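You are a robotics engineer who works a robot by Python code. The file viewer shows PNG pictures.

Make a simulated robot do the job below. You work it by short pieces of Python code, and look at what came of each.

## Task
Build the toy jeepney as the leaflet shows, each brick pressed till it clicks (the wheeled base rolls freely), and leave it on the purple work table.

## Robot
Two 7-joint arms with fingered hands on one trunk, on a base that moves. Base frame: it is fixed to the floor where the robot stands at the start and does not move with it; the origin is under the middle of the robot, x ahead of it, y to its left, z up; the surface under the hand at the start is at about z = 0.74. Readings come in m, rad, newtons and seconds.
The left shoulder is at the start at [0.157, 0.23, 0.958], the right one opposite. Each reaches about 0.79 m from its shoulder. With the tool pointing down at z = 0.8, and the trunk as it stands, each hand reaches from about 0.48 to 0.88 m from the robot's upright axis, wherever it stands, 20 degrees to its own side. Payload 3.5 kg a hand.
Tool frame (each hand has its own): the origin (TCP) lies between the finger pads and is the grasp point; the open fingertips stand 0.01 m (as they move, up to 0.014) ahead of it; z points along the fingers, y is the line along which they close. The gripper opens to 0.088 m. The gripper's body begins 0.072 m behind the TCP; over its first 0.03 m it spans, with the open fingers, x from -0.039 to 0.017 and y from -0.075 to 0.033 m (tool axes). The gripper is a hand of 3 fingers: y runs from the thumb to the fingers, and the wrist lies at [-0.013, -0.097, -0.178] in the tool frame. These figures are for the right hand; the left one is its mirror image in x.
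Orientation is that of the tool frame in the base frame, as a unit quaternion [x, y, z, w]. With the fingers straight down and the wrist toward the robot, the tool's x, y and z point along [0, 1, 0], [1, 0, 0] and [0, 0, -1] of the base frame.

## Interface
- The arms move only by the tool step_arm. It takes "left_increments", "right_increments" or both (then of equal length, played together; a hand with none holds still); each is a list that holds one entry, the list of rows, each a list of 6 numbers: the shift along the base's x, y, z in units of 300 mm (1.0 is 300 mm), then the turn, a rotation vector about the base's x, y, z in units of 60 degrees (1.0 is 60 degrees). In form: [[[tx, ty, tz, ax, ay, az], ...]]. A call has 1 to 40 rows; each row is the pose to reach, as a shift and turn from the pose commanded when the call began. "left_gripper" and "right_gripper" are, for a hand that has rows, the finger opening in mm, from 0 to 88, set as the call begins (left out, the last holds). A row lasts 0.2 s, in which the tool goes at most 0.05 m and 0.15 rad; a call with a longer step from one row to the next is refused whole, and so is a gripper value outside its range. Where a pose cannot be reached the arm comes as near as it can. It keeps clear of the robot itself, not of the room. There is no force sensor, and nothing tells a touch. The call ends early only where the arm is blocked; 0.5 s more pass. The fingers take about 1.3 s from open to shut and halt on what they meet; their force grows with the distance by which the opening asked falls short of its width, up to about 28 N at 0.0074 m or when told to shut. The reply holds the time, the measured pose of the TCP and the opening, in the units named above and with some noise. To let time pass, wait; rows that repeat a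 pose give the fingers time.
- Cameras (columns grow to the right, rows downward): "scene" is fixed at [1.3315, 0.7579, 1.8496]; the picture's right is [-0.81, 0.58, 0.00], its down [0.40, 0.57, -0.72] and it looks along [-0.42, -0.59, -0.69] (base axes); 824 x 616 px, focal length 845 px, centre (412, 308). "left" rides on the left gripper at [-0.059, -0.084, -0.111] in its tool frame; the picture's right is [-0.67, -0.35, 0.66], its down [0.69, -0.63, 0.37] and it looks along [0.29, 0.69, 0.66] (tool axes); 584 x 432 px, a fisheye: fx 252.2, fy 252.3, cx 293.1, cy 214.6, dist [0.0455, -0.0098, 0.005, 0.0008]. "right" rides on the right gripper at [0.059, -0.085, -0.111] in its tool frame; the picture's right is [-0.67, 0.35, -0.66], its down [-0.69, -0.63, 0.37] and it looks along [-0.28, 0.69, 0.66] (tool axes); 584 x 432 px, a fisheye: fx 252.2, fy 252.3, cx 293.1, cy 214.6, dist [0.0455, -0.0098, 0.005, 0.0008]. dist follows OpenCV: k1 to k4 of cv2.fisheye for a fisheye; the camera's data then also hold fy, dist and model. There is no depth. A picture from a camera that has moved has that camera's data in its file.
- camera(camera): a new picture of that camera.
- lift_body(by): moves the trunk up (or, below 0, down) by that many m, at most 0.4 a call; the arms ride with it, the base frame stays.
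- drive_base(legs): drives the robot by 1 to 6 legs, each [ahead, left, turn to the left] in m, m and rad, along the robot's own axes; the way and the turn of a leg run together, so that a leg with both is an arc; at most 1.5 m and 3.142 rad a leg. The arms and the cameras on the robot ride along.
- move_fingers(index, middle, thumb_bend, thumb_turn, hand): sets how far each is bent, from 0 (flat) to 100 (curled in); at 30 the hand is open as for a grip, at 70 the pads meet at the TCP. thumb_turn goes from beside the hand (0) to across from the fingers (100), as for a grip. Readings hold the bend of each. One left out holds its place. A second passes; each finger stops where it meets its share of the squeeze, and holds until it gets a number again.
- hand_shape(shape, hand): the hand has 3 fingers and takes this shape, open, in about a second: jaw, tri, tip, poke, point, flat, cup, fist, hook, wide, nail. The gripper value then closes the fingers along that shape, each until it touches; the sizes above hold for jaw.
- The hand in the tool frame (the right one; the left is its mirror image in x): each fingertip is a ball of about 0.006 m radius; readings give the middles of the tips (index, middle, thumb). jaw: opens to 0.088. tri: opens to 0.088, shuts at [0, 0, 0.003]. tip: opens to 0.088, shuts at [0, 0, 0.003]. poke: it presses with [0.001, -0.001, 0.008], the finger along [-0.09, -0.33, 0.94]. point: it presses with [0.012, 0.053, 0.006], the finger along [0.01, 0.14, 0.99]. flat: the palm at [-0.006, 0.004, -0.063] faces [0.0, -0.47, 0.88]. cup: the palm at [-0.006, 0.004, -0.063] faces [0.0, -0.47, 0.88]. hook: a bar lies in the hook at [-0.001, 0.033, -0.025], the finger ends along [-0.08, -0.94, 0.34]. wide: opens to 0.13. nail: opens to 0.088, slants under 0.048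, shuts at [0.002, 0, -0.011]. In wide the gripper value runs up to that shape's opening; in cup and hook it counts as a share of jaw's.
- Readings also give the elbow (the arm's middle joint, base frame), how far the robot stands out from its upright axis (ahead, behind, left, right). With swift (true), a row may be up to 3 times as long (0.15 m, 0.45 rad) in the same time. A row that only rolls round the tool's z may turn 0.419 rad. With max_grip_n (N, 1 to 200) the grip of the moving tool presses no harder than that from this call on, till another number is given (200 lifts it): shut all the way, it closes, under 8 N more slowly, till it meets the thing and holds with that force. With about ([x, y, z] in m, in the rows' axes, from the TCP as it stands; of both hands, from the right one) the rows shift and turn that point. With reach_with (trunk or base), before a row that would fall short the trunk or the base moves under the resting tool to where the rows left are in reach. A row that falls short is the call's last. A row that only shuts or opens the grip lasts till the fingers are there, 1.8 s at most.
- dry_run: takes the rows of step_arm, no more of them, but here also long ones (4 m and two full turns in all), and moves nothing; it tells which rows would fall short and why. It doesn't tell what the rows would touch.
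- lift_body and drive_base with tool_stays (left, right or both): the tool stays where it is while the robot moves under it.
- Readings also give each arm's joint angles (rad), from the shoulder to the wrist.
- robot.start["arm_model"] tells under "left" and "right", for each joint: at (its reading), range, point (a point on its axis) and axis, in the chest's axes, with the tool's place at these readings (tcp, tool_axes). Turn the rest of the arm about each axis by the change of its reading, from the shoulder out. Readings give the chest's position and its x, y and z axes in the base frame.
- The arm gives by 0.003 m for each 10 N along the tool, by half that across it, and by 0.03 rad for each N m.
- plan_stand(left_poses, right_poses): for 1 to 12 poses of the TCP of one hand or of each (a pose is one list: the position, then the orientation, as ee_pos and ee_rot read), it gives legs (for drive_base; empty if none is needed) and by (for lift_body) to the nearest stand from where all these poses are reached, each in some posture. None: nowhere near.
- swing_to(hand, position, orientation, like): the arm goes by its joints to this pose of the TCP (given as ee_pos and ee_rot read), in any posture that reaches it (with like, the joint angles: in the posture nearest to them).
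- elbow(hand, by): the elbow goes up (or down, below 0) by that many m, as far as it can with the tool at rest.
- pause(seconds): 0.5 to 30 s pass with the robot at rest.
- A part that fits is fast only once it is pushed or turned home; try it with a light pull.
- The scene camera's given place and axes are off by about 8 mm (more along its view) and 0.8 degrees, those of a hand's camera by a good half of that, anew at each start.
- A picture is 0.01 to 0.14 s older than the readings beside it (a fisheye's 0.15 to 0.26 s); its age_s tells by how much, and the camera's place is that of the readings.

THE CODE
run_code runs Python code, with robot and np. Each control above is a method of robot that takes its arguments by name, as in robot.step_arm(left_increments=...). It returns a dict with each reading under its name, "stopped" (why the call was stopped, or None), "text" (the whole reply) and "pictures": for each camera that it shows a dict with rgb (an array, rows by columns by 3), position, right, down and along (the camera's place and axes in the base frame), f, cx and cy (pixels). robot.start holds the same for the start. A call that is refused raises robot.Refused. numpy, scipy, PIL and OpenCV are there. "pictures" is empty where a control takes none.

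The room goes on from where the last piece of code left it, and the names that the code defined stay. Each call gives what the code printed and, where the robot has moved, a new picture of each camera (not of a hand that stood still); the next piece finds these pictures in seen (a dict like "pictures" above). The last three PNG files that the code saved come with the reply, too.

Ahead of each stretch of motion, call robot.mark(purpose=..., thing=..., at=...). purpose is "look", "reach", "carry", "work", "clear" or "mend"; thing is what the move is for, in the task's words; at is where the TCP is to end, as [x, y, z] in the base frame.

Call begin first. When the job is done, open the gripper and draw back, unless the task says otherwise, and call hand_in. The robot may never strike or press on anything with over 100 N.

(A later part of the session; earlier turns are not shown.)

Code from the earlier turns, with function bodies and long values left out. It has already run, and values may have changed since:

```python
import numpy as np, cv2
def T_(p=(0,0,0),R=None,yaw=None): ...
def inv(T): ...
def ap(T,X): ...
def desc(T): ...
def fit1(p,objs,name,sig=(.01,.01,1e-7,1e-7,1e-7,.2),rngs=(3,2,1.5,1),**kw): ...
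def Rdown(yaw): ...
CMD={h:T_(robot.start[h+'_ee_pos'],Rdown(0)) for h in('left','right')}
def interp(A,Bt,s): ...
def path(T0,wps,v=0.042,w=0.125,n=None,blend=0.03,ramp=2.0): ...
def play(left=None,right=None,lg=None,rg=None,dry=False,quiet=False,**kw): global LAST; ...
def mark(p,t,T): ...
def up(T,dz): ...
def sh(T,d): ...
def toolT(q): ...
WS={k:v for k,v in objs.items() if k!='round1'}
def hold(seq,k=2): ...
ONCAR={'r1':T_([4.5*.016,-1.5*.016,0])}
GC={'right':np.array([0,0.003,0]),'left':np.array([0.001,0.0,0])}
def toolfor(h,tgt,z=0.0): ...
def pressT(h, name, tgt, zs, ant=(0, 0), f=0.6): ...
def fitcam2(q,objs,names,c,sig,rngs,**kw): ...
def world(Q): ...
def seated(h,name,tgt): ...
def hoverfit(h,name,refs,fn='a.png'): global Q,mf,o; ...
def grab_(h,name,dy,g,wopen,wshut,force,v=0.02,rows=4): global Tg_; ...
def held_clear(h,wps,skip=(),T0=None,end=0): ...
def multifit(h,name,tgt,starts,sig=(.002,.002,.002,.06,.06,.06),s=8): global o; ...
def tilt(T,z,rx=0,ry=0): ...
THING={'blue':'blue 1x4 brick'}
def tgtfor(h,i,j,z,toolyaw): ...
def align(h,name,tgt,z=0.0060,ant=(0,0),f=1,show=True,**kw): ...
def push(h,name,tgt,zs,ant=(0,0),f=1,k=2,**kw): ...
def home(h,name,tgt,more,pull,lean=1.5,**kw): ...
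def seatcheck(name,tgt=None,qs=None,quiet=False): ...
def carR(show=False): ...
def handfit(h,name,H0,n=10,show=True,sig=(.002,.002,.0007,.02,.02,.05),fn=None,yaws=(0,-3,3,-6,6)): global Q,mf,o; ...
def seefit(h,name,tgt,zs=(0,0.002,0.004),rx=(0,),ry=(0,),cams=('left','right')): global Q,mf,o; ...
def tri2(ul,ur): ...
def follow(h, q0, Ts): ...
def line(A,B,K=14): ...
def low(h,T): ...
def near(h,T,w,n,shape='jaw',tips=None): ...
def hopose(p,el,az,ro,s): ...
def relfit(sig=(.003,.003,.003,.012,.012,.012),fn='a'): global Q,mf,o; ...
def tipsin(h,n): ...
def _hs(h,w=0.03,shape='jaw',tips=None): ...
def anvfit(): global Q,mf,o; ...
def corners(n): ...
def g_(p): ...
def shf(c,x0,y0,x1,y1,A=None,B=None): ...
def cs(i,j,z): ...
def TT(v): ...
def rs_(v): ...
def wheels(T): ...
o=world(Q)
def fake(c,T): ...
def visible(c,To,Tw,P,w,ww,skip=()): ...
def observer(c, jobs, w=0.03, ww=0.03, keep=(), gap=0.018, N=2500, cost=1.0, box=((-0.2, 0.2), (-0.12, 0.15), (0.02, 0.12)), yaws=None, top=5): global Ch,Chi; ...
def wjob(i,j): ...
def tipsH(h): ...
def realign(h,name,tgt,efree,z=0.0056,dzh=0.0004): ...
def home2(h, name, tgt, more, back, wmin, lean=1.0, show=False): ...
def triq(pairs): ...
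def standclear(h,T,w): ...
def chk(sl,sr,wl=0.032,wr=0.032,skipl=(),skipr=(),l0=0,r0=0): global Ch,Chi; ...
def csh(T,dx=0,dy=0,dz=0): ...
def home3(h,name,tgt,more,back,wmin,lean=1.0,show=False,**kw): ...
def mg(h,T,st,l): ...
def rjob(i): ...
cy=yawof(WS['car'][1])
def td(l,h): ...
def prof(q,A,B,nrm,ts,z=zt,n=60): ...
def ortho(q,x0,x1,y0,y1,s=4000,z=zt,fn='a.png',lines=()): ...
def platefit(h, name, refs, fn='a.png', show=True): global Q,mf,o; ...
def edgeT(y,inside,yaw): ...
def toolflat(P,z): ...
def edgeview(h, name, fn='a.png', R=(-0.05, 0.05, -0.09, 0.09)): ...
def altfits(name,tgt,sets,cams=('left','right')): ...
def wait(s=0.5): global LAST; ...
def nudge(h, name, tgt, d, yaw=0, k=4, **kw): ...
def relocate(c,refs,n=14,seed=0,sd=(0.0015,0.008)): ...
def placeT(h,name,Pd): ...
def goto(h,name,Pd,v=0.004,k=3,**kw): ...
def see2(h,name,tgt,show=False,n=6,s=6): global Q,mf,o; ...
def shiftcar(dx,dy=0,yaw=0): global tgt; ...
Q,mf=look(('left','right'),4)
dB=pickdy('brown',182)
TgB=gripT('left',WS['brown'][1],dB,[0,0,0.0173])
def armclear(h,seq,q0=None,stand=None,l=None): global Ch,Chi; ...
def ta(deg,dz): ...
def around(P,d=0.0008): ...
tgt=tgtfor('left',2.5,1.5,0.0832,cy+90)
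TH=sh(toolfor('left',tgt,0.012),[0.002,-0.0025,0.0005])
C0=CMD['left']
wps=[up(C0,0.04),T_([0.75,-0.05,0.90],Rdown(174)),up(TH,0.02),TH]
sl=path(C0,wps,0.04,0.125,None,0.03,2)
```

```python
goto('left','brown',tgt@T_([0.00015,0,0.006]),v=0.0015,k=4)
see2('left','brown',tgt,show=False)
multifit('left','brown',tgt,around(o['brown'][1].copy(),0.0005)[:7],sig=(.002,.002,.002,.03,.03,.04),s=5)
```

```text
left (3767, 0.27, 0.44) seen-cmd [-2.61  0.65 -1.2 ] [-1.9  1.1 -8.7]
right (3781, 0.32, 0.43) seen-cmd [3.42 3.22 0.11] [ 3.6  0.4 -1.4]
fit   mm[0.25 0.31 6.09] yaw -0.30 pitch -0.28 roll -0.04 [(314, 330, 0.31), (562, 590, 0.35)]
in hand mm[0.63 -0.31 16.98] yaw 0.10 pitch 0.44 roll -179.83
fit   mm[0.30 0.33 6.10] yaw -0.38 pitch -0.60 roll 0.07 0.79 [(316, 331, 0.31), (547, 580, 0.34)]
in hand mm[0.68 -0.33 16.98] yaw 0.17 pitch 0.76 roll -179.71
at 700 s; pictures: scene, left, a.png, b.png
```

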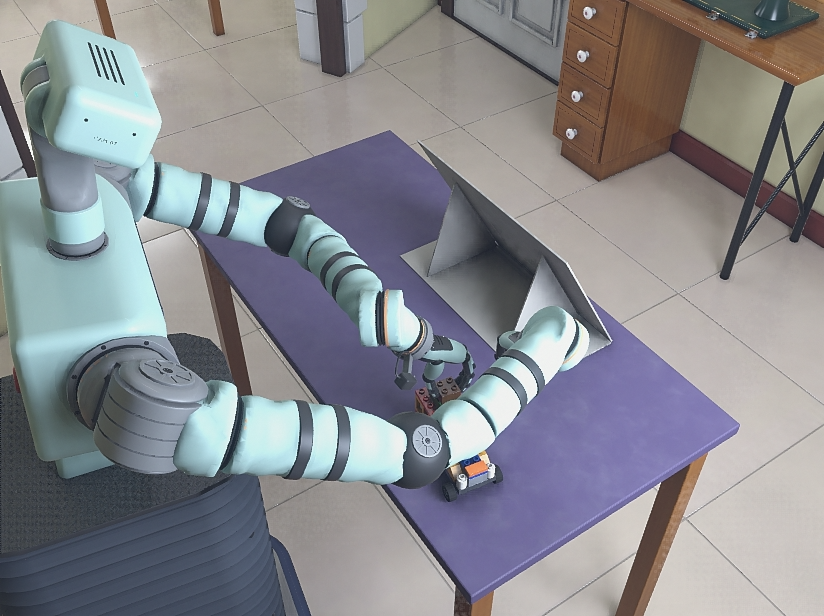

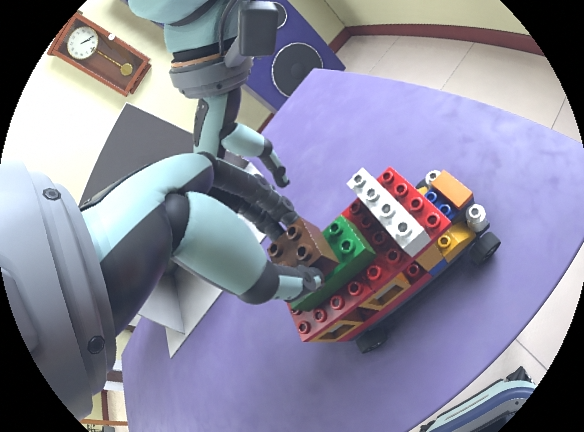

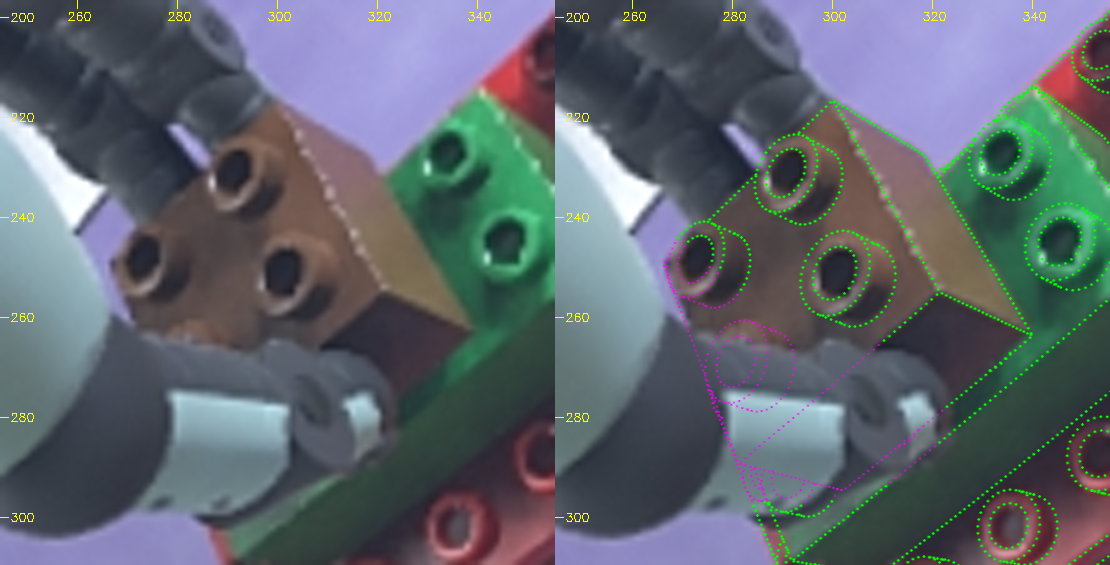

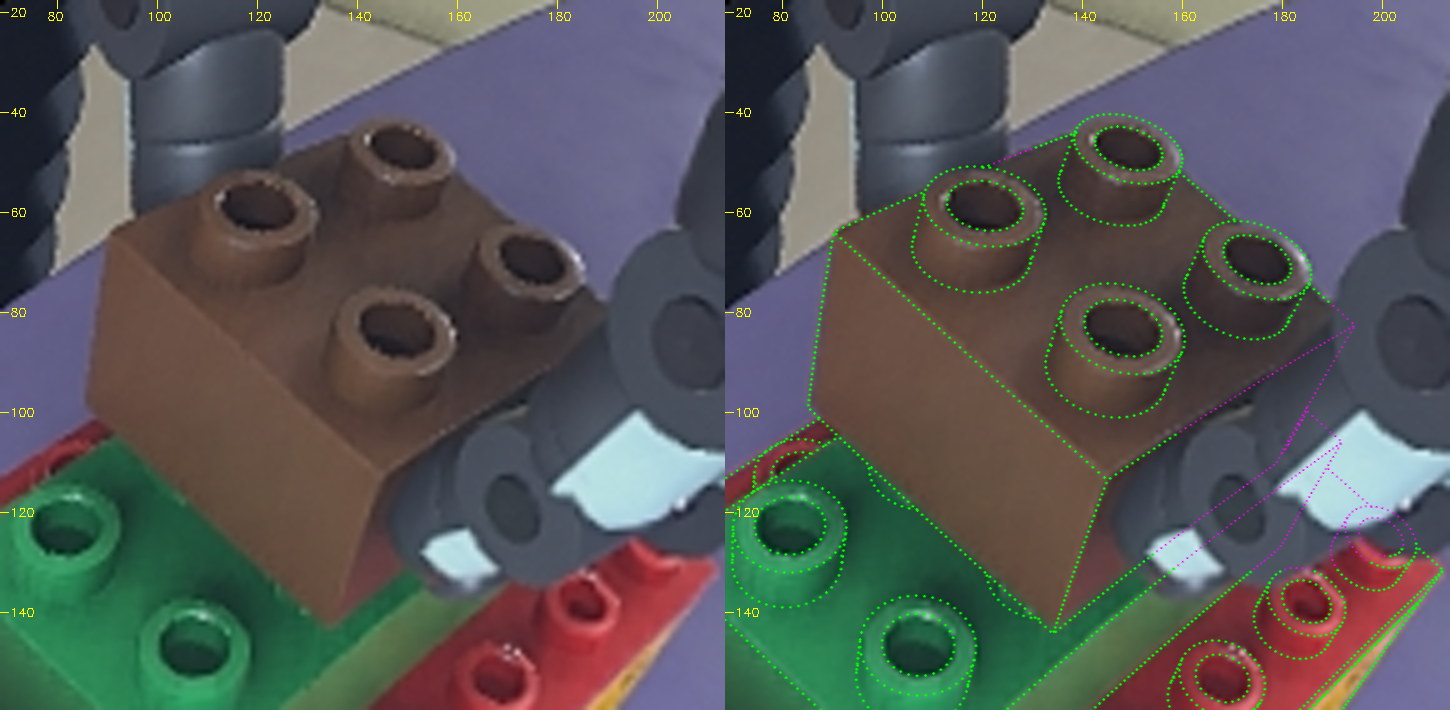

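```python
mark('work','press the brown brick onto the green one',toolfor('left',tgt,0))
r=play(left=hold(pressT('left','brown',tgt,[0.0056,0.0052,0.0047,0.0042,0.0037,0.0031,0.0024,0.0016],(0.00015,0.00005),0.3),3))
see2('left','brown',tgt,show=False)
multifit('left','brown',tgt,[up(tgt,z) for z in (0.0028,0.0036,0.0044)]+[o['brown'][1].copy()],sig=(.002,.002,.002,.03,.03,.04),s=5)
```

```text
t=702.2 stopped: None
  left [0.7907, 0.1123, 0.8763] err mm [-1.3 -0.8  3.7] rot mrad [-4.  2. -4.] w 0.0264 tips [[-6.3, 18.7, 3.4], [7.9, 18.8, 2.9], [-0.7, -20.1, 2.7]]
left (3740, 0.26, 0.44) seen-cmd [-2.41  0.76  0.54] [-6.3 -0.2 -6.5]
right (3721, 0.31, 0.43) seen-cmd [ 3.27  3.53 -0.12] [ 2.5 -1.2 -1.6]
fit   mm[0.38 0.01 3.44] yaw 0.05 pitch -0.22 roll -0.03 [(313, 326, 0.35), (555, 580, 0.32)]
in hand mm[0.99 -0.07 16.87] yaw 0.25 pitch 0.33 roll -179.92
fit   mm[0.36 0.02 3.45] yaw 0.05 pitch -0.02 roll -0.04 0.8 [(314, 327, 0.35), (557, 580, 0.32)]
in hand mm[0.97 -0.08 16.87] yaw 0.25 pitch 0.13 roll -179.93
at 702 s; pictures: scene, a.png, b.png
```

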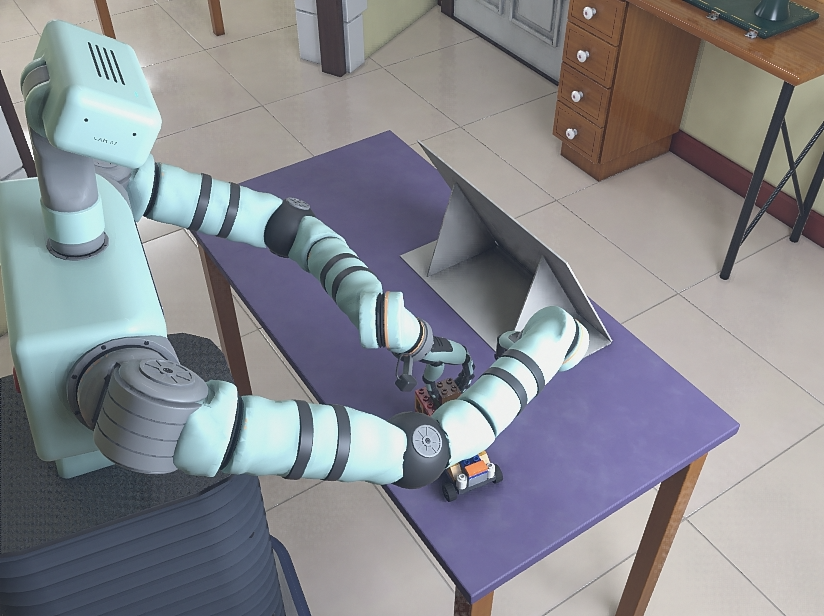

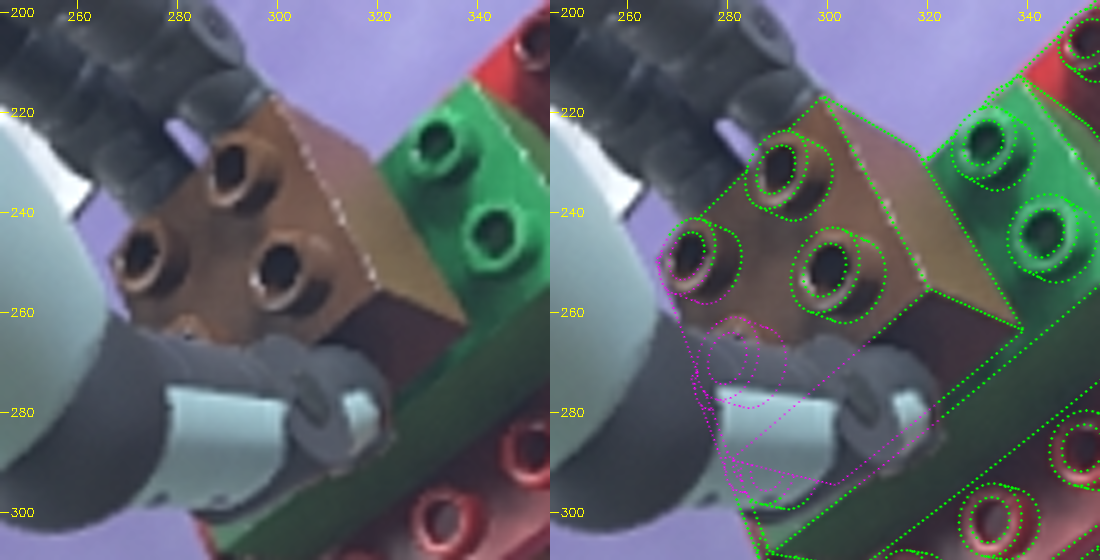

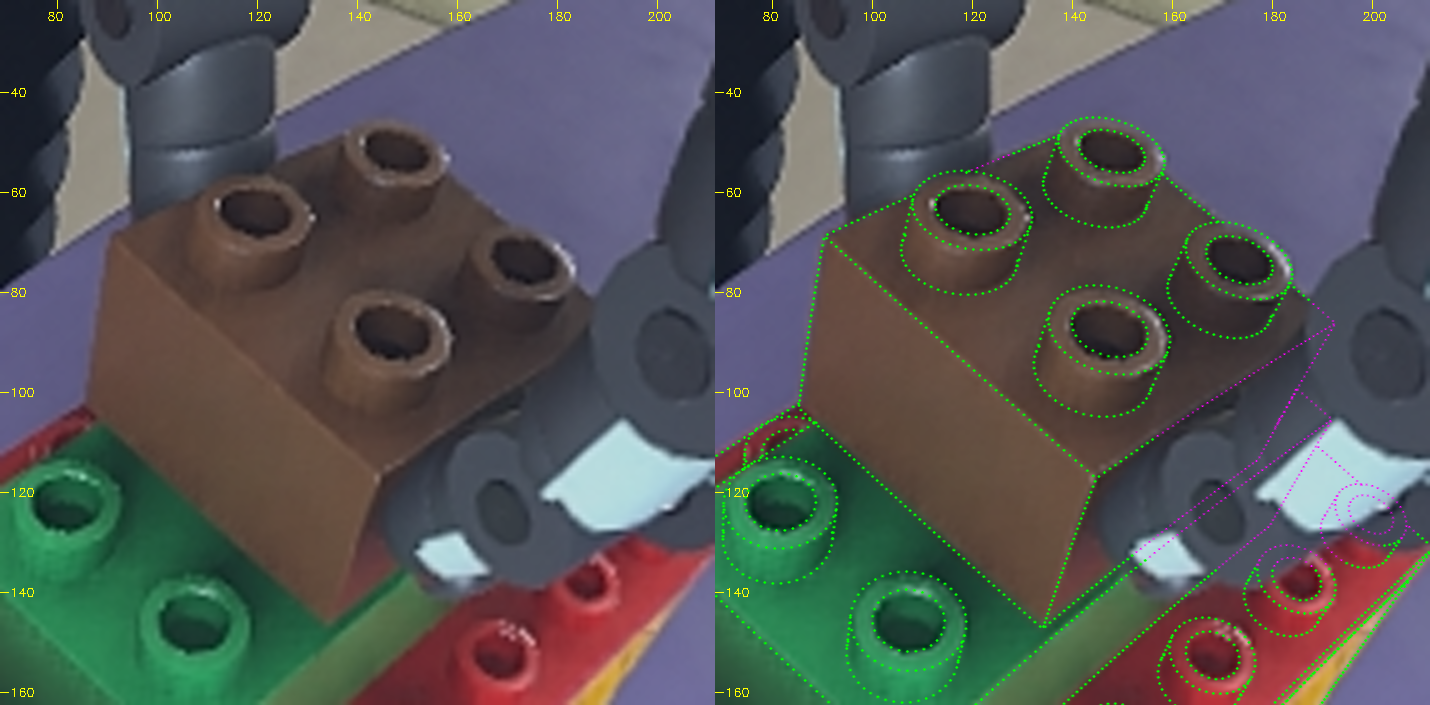

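```python
C0=CMD['left'].copy()
r=play(left=[up(C0,-z) for z in (0.002,0.004,0.006,0.008,0.010,0.012,0.0135,0.0145,0.0145,0.0145)])
if r['left_grip_width']>0.023 and r['left_ee_pos'][2]>0.867:
    E=up(C0,-0.0012)
    r=play(left=[interp(CMD['left'],E,0.45),interp(CMD['left'],E,0.85),E,E,E])
see2('left','brown',tgt,show=False)
multifit('left','brown',tgt,[up(tgt,z) for z in (0,0.0008,0.0016)]+[o['brown'][1].copy()],sig=(.002,.002,.002,.03,.03,.04),s=6); seatcheck('brown',tgt); seatcheck('green')
```

```text
t=704.6 stopped: None
  left [0.7905, 0.113, 0.8676] err mm [-1.5 -0.1  9.5] rot mrad [-2.  6. -3.] w 0.0272 tips [[-8.5, 19.2, 3.2], [7.9, 18.8, 2.9], [-0.1, -18.5, 1.5]]
t=706.3 stopped: None
  left [0.7891, 0.1121, 0.8725] err mm [-2.9 -1.   1.1] rot mrad [-5.  1. -4.] w 0.0265 tips [[-6.4, 19.2, 3.2], [6.7, 18.5, 3.3], [-0.1, -20.1, 1.3]]
left (3820, 0.28, 0.43) seen-cmd [-2.43  0.71 -3.21] [ 18.6  -4.3 -12.2]
right (3761, 0.34, 0.42) seen-cmd [ 3.16  5.43 -2.26] [26.8 -5.3 -6.8]
fit   mm[0.39 -0.06 -0.01] yaw 0.05 pitch -0.34 roll 0.12 [(307, 327, 0.31), (543, 566, 0.38)]
in hand mm[1.34 -0.03 15.36] yaw -0.07 pitch 1.90 roll -179.72
fit   mm[0.42 -0.03 0.02] yaw -0.05 pitch -0.46 roll 0.24 0.77 [(303, 323, 0.35), (539, 561, 0.33)]
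in hand mm[1.37 -0.06 15.32] yaw 0.03 pitch 2.02 roll -179.60
brown gap mm (rear-near, rear-far, front-near, front-far) [ 0.2   0.05  0.11 -0.04] [(311, 328, 0.3), (536, 565, 0.37)] sd 0.07
green gap mm (rear-near, rear-far, front-near, front-far) [0.18 0.21 0.09 0.12] [(368, 385, 0.26), (372, 386, 0.32)] sd 0.12
at 706 s; pictures: scene, a.png, b.png
```

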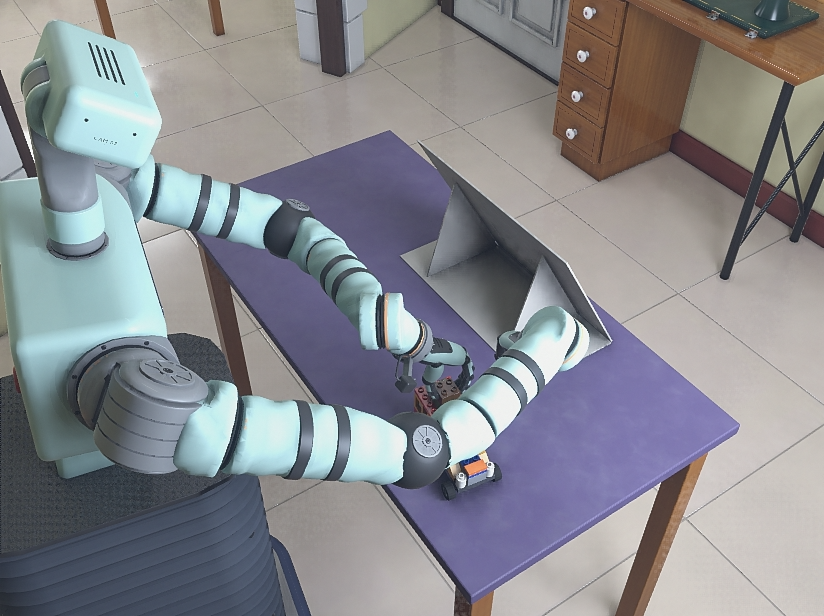

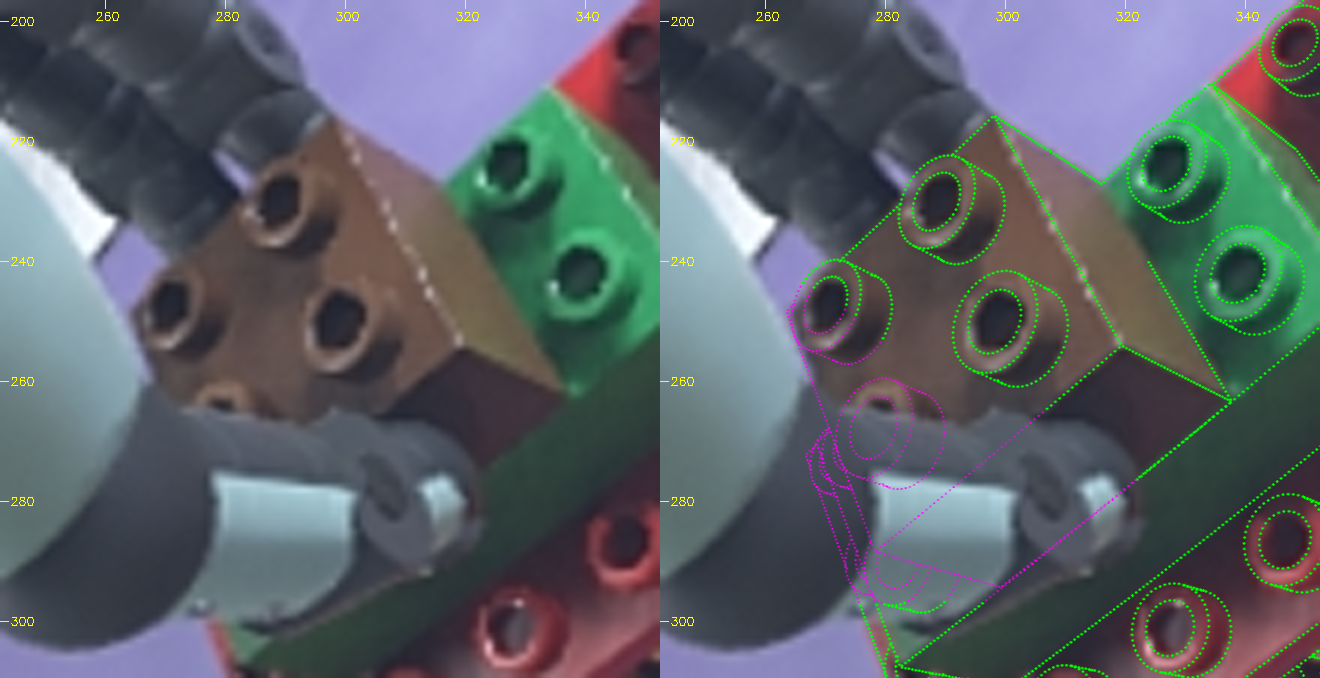

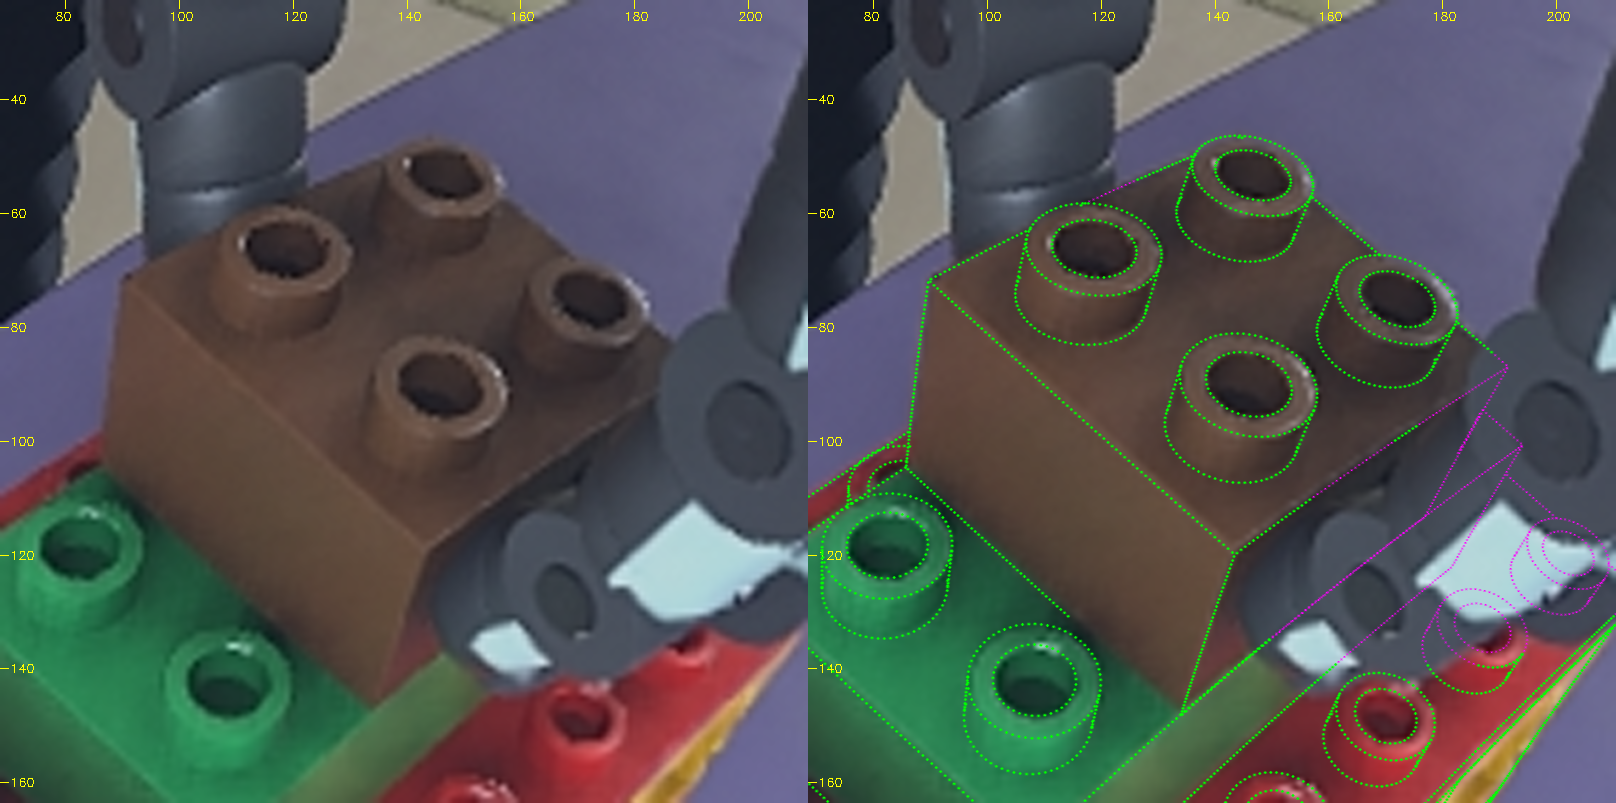

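```python
C0=CMD['left'].copy(); D=up(C0,-0.003)
r=play(left=[up(C0,-0.001),up(C0,-0.002),D,D])
seated('left','brown',tgt)
mark('clear',THING['brown'],up(D,0.05))
r=play(left=[D,D,up(D,0.003),up(D,0.012),up(D,0.028),up(D,0.045),up(D,0.052),up(D,0.052)],lg=48)
see2(None,'brown',tgt,show=False)
for n in ('brown','green','white','roofA','roofB'): seatcheck(n)
```

```text
t=707.4 stopped: None
  left [0.7901, 0.1119, 0.8707] err mm [-1.9 -1.2  2.3] rot mrad [-5.  1. -4.] w 0.0263 tips [[-6.4, 19.2, 3.2], [8.1, 19.4, 3.4], [-0.1, -20.1, 1.3]]
t=710.4 stopped: None
  left [0.7899, 0.1136, 0.9216] err mm [-2.1  0.5  1.2] rot mrad [-5.  1. -4.] w 0.0471 tips [[-6.5, 29.2, 4.2], [6.8, 30.1, 3.9], [0.9, -30.2, 2.6]]
left (3677, 0.26, 0.41) seen-cmd [-2.73  1.53 -1.72] [ -5.    0.4 -11.3]
right (4498, 0.33, 0.44) seen-cmd [3.41 5.11 0.12] [ 3.8  0.5 -6. ]
fit   mm[0.31 0.14 -0.08] yaw -0.08 pitch -0.37 roll 0.51 [(375, 383, 0.31), (582, 607, 0.28)]
brown gap mm (rear-near, rear-far, front-near, front-far) [ 0.11 -0.07  0.09 -0.09] [(397, 405, 0.28), (626, 651, 0.31)] sd 0.07
green gap mm (rear-near, rear-far, front-near, front-far) [0.42 0.5  0.14 0.21] [(335, 338, 0.21), (480, 486, 0.29)] sd 0.12
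white gap mm (rear-near, rear-far, front-near, front-far) [-0.03 -0.01 -0.06 -0.04] [(342, 398, 0.33), (353, 560, 0.17)] sd 0.13
roofA gap mm (rear-near, rear-far, front-near, front-far) [ 0.15  0.03 -0.03 -0.15] [(384, 399, 0.22), (504, 517, 0.35)] sd 0.1
roofB gap mm (rear-near, rear-far, front-near, front-far) [ 0.   -0.08 -0.31 -0.39] [(693, 725, 0.22), (853, 892, 0.28)] sd 0.08
at 710 s; pictures: scene, left
```

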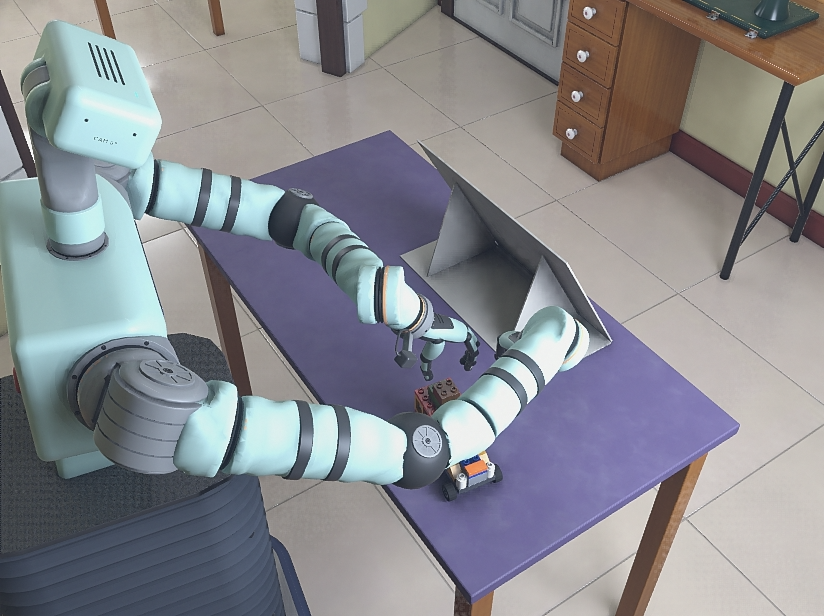

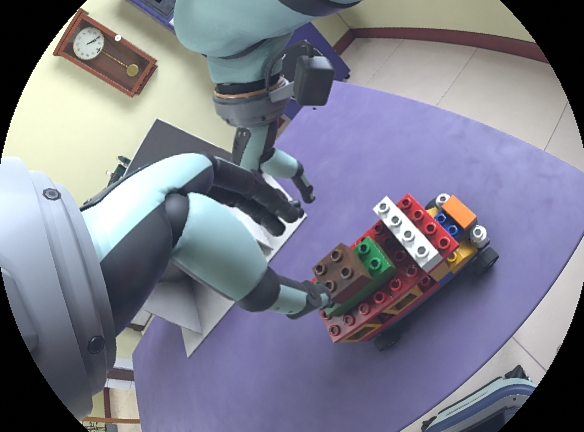

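```python
tg=WS['green'][1]
multifit(None,'green',tg,[up(tg,z) for z in (-0.0003,0,0.0005)],sig=(.0002,.0002,.002,.02,.02,.002),s=7)
for c in Q:
    oo=world(Q); b,st=fit1([Q[c]],oo,'green',sig=(1e-6,1e-6,.001,1e-6,.02,1e-6),rngs=(1.5,1,1,1),maskf=mf); print(c,desc(inv(tg)@oo['green'][1]),st,(b['sd']*1000).round(2))
    oo=world(Q); b,st=fit1([Q[c]],oo,'brown',sig=(1e-6,1e-6,.001,1e-6,.02,1e-6),rngs=(1.5,1,1,1),maskf=mf); print(c,'brown',desc(inv(tgt)@oo['brown'][1]),st,(b['sd']*1000).round(2))
```

```text
fit   mm[0.19 0.01 0.32] yaw 0.00 pitch -0.46 roll -0.08 0.83 [(334, 339, 0.21), (482, 486, 0.26)]
left mm[0.00 0.00 0.24] yaw -0.00 pitch -0.30 roll -0.00 [(333, 338, 0.23)] [0.   0.   0.21 0.   4.62 0.  ]
left brown mm[0.00 -0.00 0.06] yaw -0.00 pitch 0.02 roll 0.00 [(397, 406, 0.31)] [0.   0.   0.15 0.   5.2  0.  ]
right mm[0.00 -0.00 0.35] yaw 0.00 pitch -0.15 roll -0.00 [(481, 487, 0.32)] [0.   0.   0.13 0.   2.56 0.  ]
right brown mm[0.00 -0.00 -0.02] yaw -0.00 pitch 0.20 roll 0.00 [(628, 651, 0.34)] [0.   0.   0.07 0.   2.92 0.  ]
at 710 s; pictures: a.png, b.png
```

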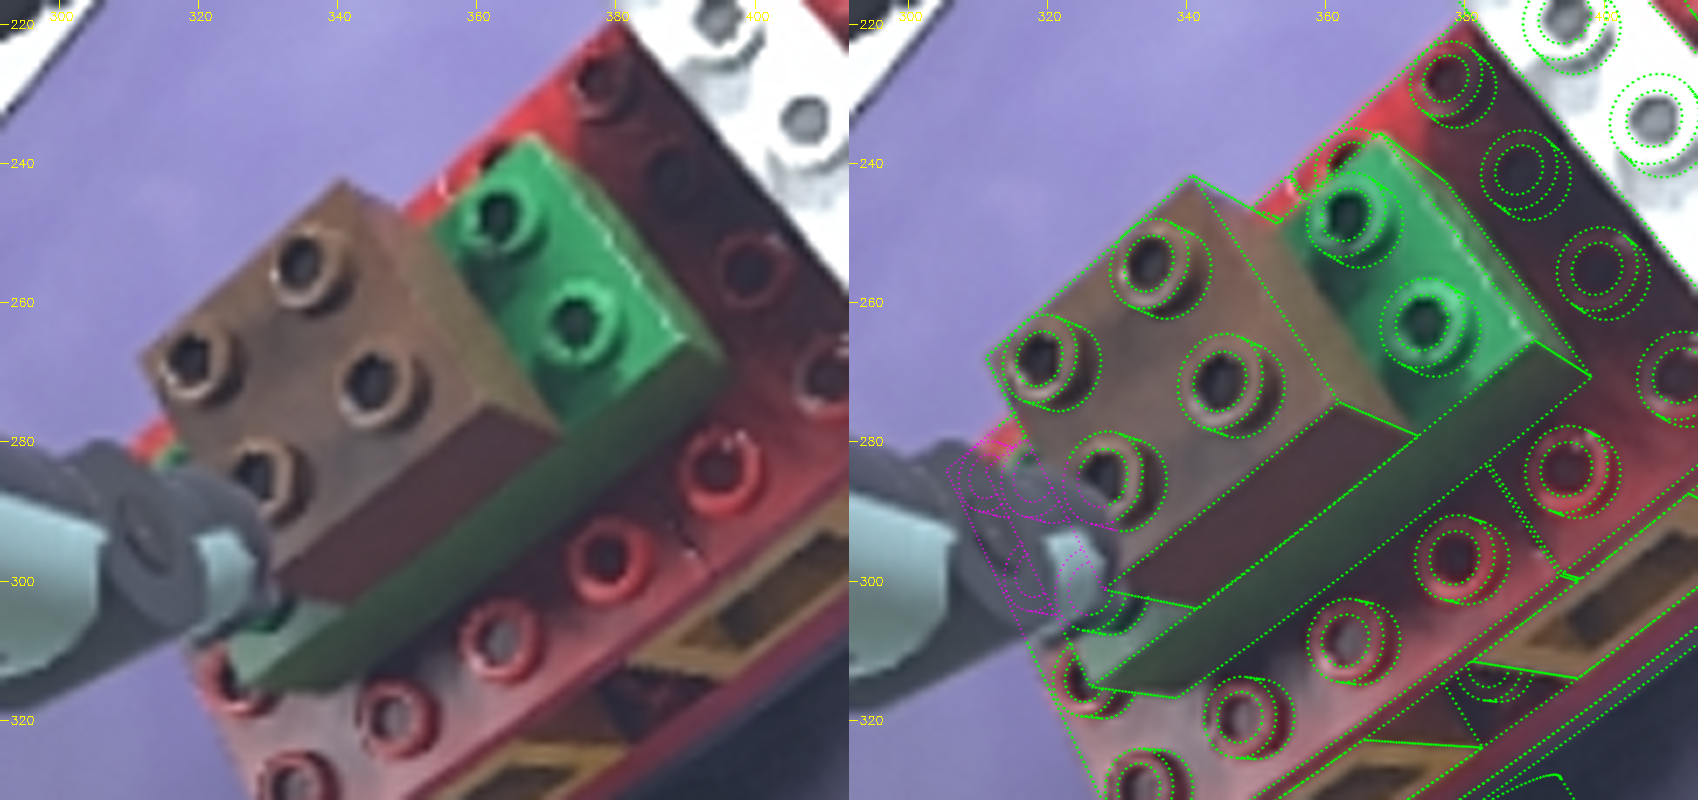

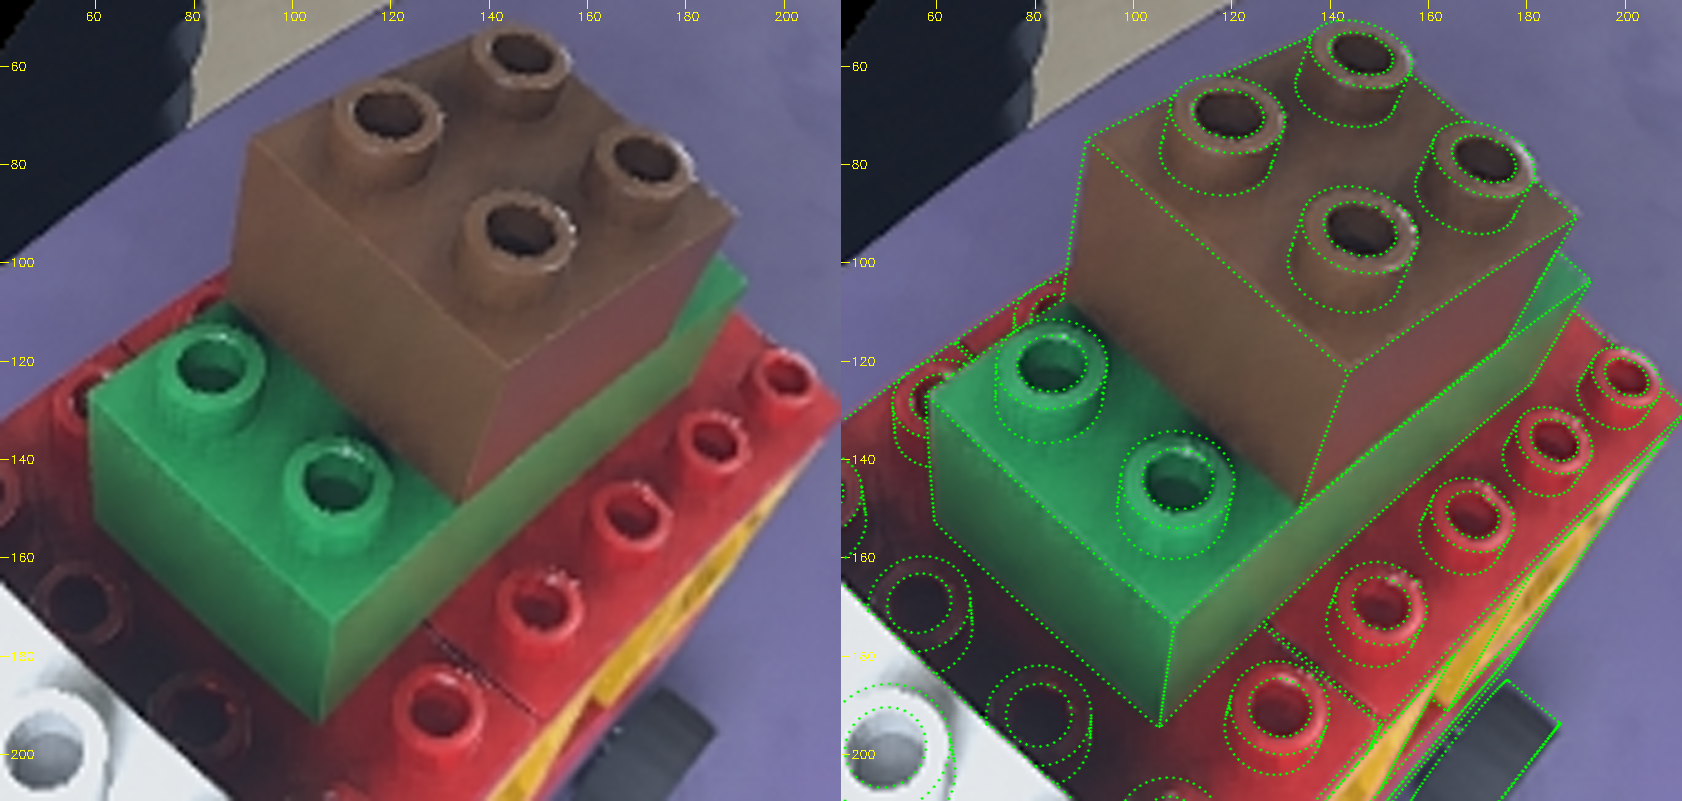

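```python
refs=['car']+[n for n in ONCAR if n not in('green','brown')]
W=world(Q); Q2={}
for c in Q:
    q2,b=fitcam2(Q[c],W,refs,ap(WS['car'][1],[[-0.03,0,0.05]])[0],(.003,.003,.003,.02,.02,.02),(2,1.5,1.2,1,1),maskf=mf); Q2[c]=q2
for n in ('green','brown'):
    oo=world(Q); b,st=fit1(list(Q2.values()),oo,n,sig=(.001,.001,.002,.02,.02,.01),rngs=(1.5,1,1,1),maskf=mf); print(n,desc(inv(WS[n][1])@oo[n][1]),st,(b['sd']*1000).round(2))
for n in ONCAR:
    try: seatcheck(n)
    except Exception as e: print(n,'not seen')
```

```text
green mm[0.27 0.01 0.37] yaw -0.00 pitch -0.54 roll -0.04 [(334, 339, 0.22), (483, 487, 0.24)] [0.09 0.08 0.12 4.08 3.45 1.85]
brown mm[0.31 0.13 -0.02] yaw -0.07 pitch -0.34 roll 0.55 [(381, 393, 0.3), (603, 628, 0.28)] [0.1  0.08 0.07 3.71 3.92 3.21]
r1 not seen
round2 gap mm (rear-near, rear-far, front-near, front-far) [0.78 0.53 0.65 0.41] [(65, 69, 0.28), (117, 130, 0.18)] sd 0.45
slope2 not seen
slope1 gap mm (rear-near, rear-far, front-near, front-far) [0.34 0.53 0.61 0.8 ] [(12, 12, 0.14), (135, 136, 0.28)] sd 0.55
grey gap mm (rear-near, rear-far, front-near, front-far) [-0.14 -0.07 -0.08 -0.01] [(21, 24, 0.38), (23, 23, 0.1)] sd 0.67
blue gap mm (rear-near, rear-far, front-near, front-far) [-0.11 -0.08 -0.09 -0.06] [(42, 42, 0.11), (67, 67, 0.63)] sd 0.69
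red1 not seen
red2 not seen
bplate gap mm (rear-near, rear-far, front-near, front-far) [ 0.02 -0.34 -0.05 -0.41] [(118, 127, 0.21), (123, 125, 0.24)] sd 0.28
tile gap mm (rear-near, rear-far, front-near, front-far) [0.28 0.17 0.32 0.21] [(102, 105, 0.22), (20, 21, 0.23)] sd 0.43
scr gap mm (rear-near, rear-far, front-near, front-far) [0.19 0.26 0.27 0.34] [(70, 70, 0.14), (110, 111, 0.2)] sd 0.52
winA not seen
winB not seen
winC not seen
winD not seen
roofA gap mm (rear-near, rear-far, front-near, front-far) [ 0.15  0.03 -0.03 -0.15] [(384, 399, 0.22), (504, 517, 0.35)] sd 0.1
roofB gap mm (rear-near, rear-far, front-near, front-far) [ 0.   -0.08 -0.31 -0.39] [(693, 725, 0.22), (853, 892, 0.28)] sd 0.08
white gap mm (rear-near, rear-far, front-near, front-far) [-0.03 -0.01 -0.06 -0.04] [(342, 398, 0.33), (353, 560, 0.17)] sd 0.13
green gap mm (rear-near, rear-far, front-near, front-far) [0.42 0.5  0.14 0.21] [(335, 338, 0.21), (480, 486, 0.29)] sd 0.12
brown gap mm (rear-near, rear-far, front-near, front-far) [ 0.11 -0.07  0.09 -0.09] [(397, 405, 0.28), (626, 651, 0.31)] sd 0.07
at 710 s; pictures: none, as the robot has not moved
```

```python
efree=(toolT(Q['left'])[:3,3]-CMD['left'][:3,3]); efree[2]=-0.0012; print(efree)
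R=Rdown(cy+90+0.5); TP=T_(ap(tgt,[[0.0003,0,0.0335]])[0]-R@GC['left'],R); TPc=sh(TP,-efree)
print(desc(inv(tgt)@sh(CMD['left'],efree)),desc(inv(tgt)@TP))
sl=path(CMD['left'],[up(TPc,0.012),up(TPc,0.003)],0.009,0.1,None,0.005,1.0)
mark('work','press the green and brown bricks home',TP)
r=play(left=hold(sl,2),lg=5,max_grip_n=200)
see2(None,'brown',tgt,show=True,s=6); print(tipsin('left','brown'))
```

```text
[-0.0027302   0.00153107 -0.0012    ]
mm[-1.27 -0.50 66.38] yaw 0.67 pitch 0.46 roll 179.81 mm[-0.11 1.30 33.50] yaw 0.50 pitch 0.00 roll 180.00
t=711.8 stopped: None
  left [0.7929, 0.111, 0.8915] err mm [-0.6 -0.6  0.9] rot mrad [ 3.  3. -1.] w 0.0057 tips [[-6.6, 8.2, 3.1], [6.8, 8.0, 2.5], [-0.5, -8.5, 2.3]]
left (3974, 0.26, 0.42) seen-cmd [-2.95  2.43 -0.25] [ 1.9  3.1 -7.5]
right (4394, 0.35, 0.43) seen-cmd [3.36 5.   0.  ] [ 3.4 -0.3 -6. ]
fit   mm[0.30 0.07 0.04] yaw 0.11 pitch 0.28 roll 0.18 [(324, 345, 0.31), (454, 480, 0.32)]
[[-7.5 -7.3 34.4]
 [ 5.9 -7.1 35. ]
 [-1.5  9.4 35.1]]
at 712 s; pictures: scene, left, a.png, b.png
```

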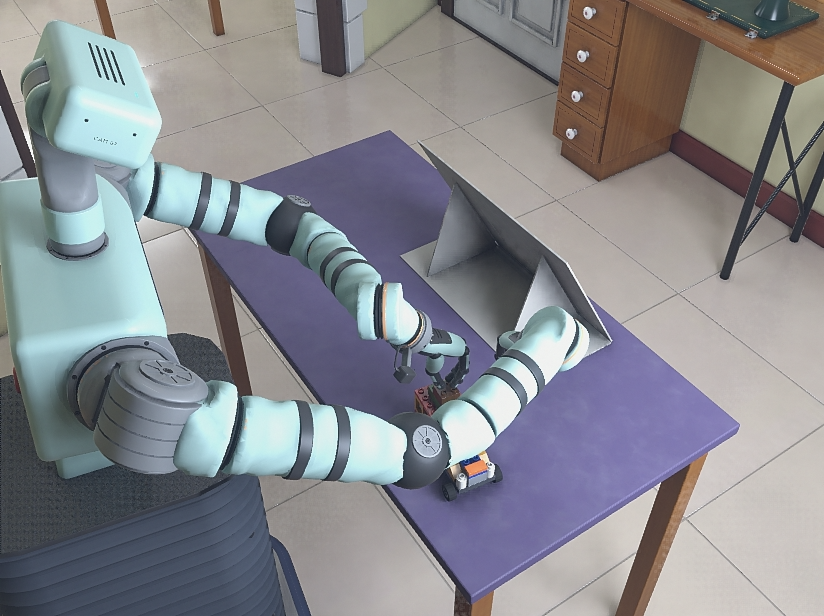

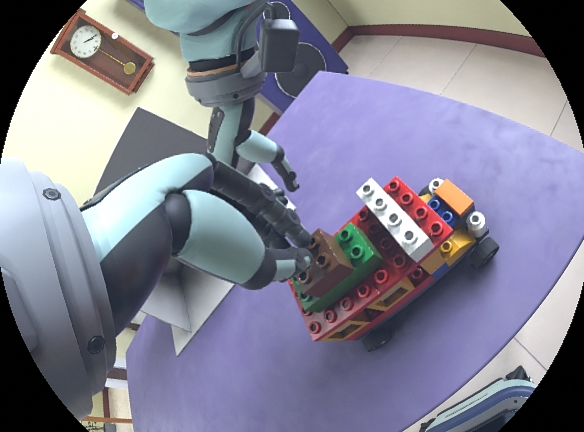

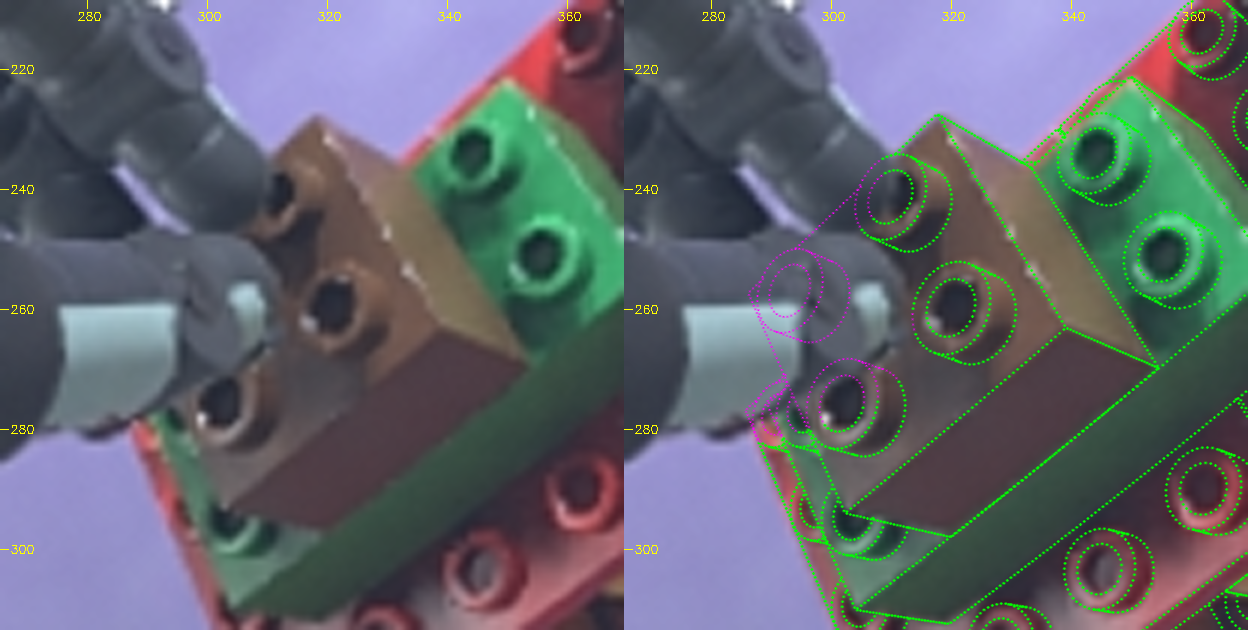

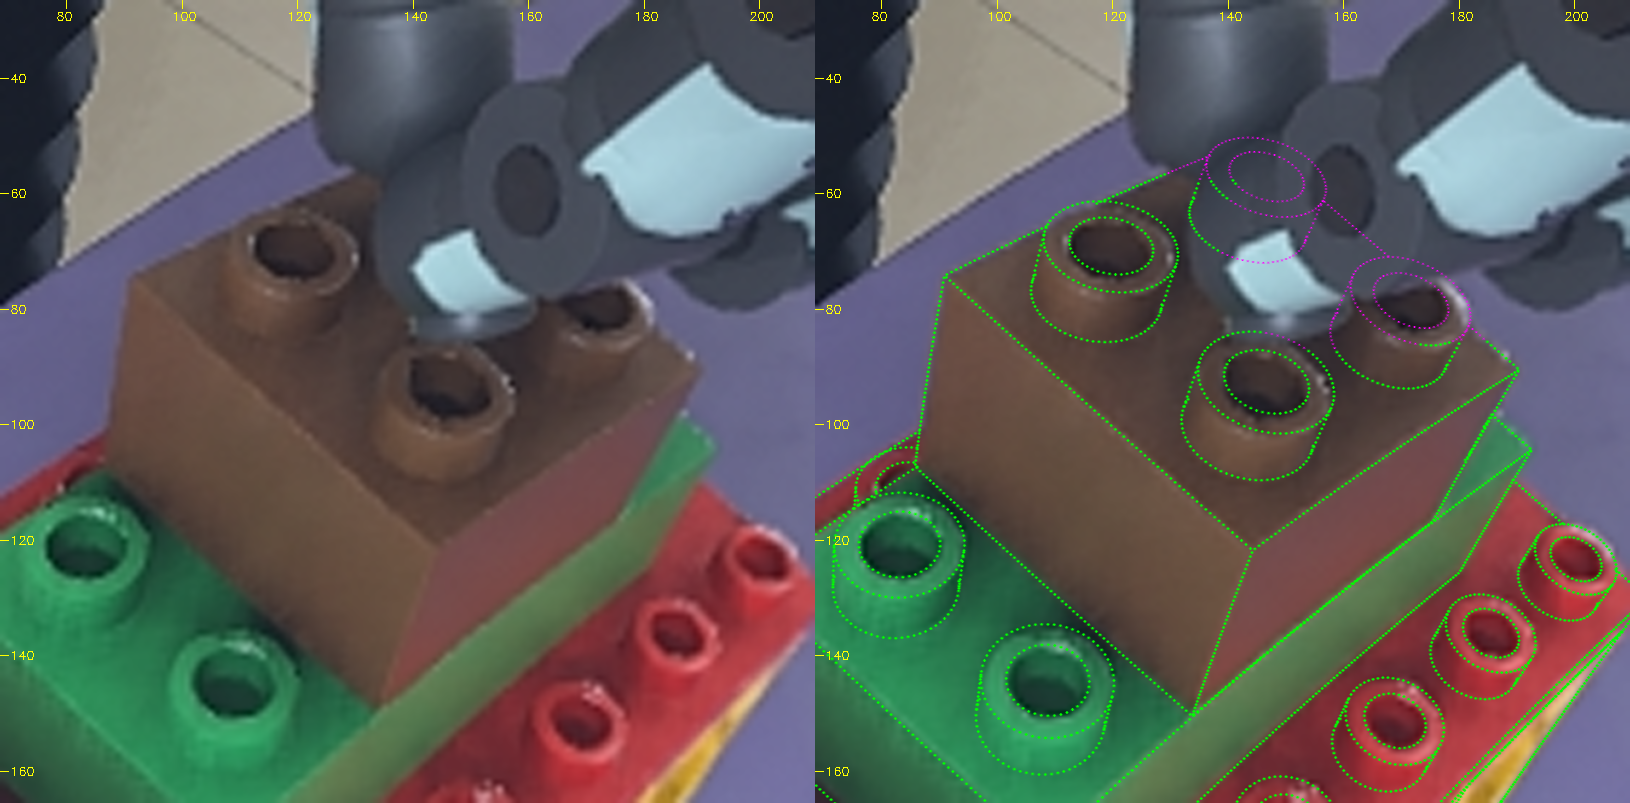

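```python
TPc2=TPc.copy(); TPc2[:3,3]+=tgt[:3,:3]@np.array([0.0008,0,0])
r=play(left=[TPc2]+[up(TPc2,-z) for z in (0.003,0.006,0.009,0.012,0.014,0.0155,0.0155,0.0155)])
r=play(left=[up(TPc2,z) for z in (-0.009,-0.002,0.006,0.02,0.036,0.044,0.044,0.044)])
see2(None,'green',tg,show=False)
for n in ('brown','green','white','roofA','roofB'): seatcheck(n)
multifit(None,'green',tg,[up(tg,z) for z in (-0.0003,0,0.0005)],sig=(.0002,.0002,.002,.02,.02,.002),s=7)
```

```text
t=714.1 stopped: None
  left [0.7902, 0.1112, 0.8893] err mm [-3.1  0.4 17.2] rot mrad [ 8. 19. -0.] w 0.0032 tips [[-7.5, 5.6, 2.8], [8.3, 7.2, 2.1], [-0.2, -8.9, 3.4]]
t=716.1 stopped: None
  left [0.7907, 0.1107, 0.9332] err mm [-2.6 -0.1  1.6] rot mrad [-1.  2. -0.] w 0.0056 tips [[-7.5, 8.5, 2.9], [6.9, 9.0, 3.5], [-0.2, -8.9, 3.4]]
left (3642, 0.24, 0.41) seen-cmd [-2.04  2.16 -0.67] [-0.6  2.1 -8.4]
right (4464, 0.34, 0.44) seen-cmd [3.54 5.6  0.69] [ 3.3  1.5 -6.1]
fit   mm[0.25 0.04 0.33] yaw 0.00 pitch -0.57 roll 0.03 [(390, 396, 0.21), (470, 480, 0.24)]
brown gap mm (rear-near, rear-far, front-near, front-far) [ 0.07 -0.1   0.06 -0.1 ] [(403, 412, 0.27), (621, 648, 0.34)] sd 0.07
green gap mm (rear-near, rear-far, front-near, front-far) [0.5  0.52 0.19 0.21] [(389, 395, 0.18), (470, 483, 0.26)] sd 0.12
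white gap mm (rear-near, rear-far, front-near, front-far) [-0.01 -0.04 -0.06 -0.09] [(335, 373, 0.29), (348, 569, 0.18)] sd 0.14
roofA gap mm (rear-near, rear-far, front-near, front-far) [ 0.11  0.07 -0.04 -0.08] [(460, 476, 0.26), (495, 516, 0.36)] sd 0.1
roofB gap mm (rear-near, rear-far, front-near, front-far) [-0.03 -0.15 -0.24 -0.36] [(664, 691, 0.24), (844, 888, 0.27)] sd 0.08
fit   mm[0.17 0.02 0.33] yaw 0.00 pitch -0.45 roll -0.01 0.79 [(391, 396, 0.19), (469, 480, 0.26)]
at 716 s; pictures: scene, left, a.png, b.png
```

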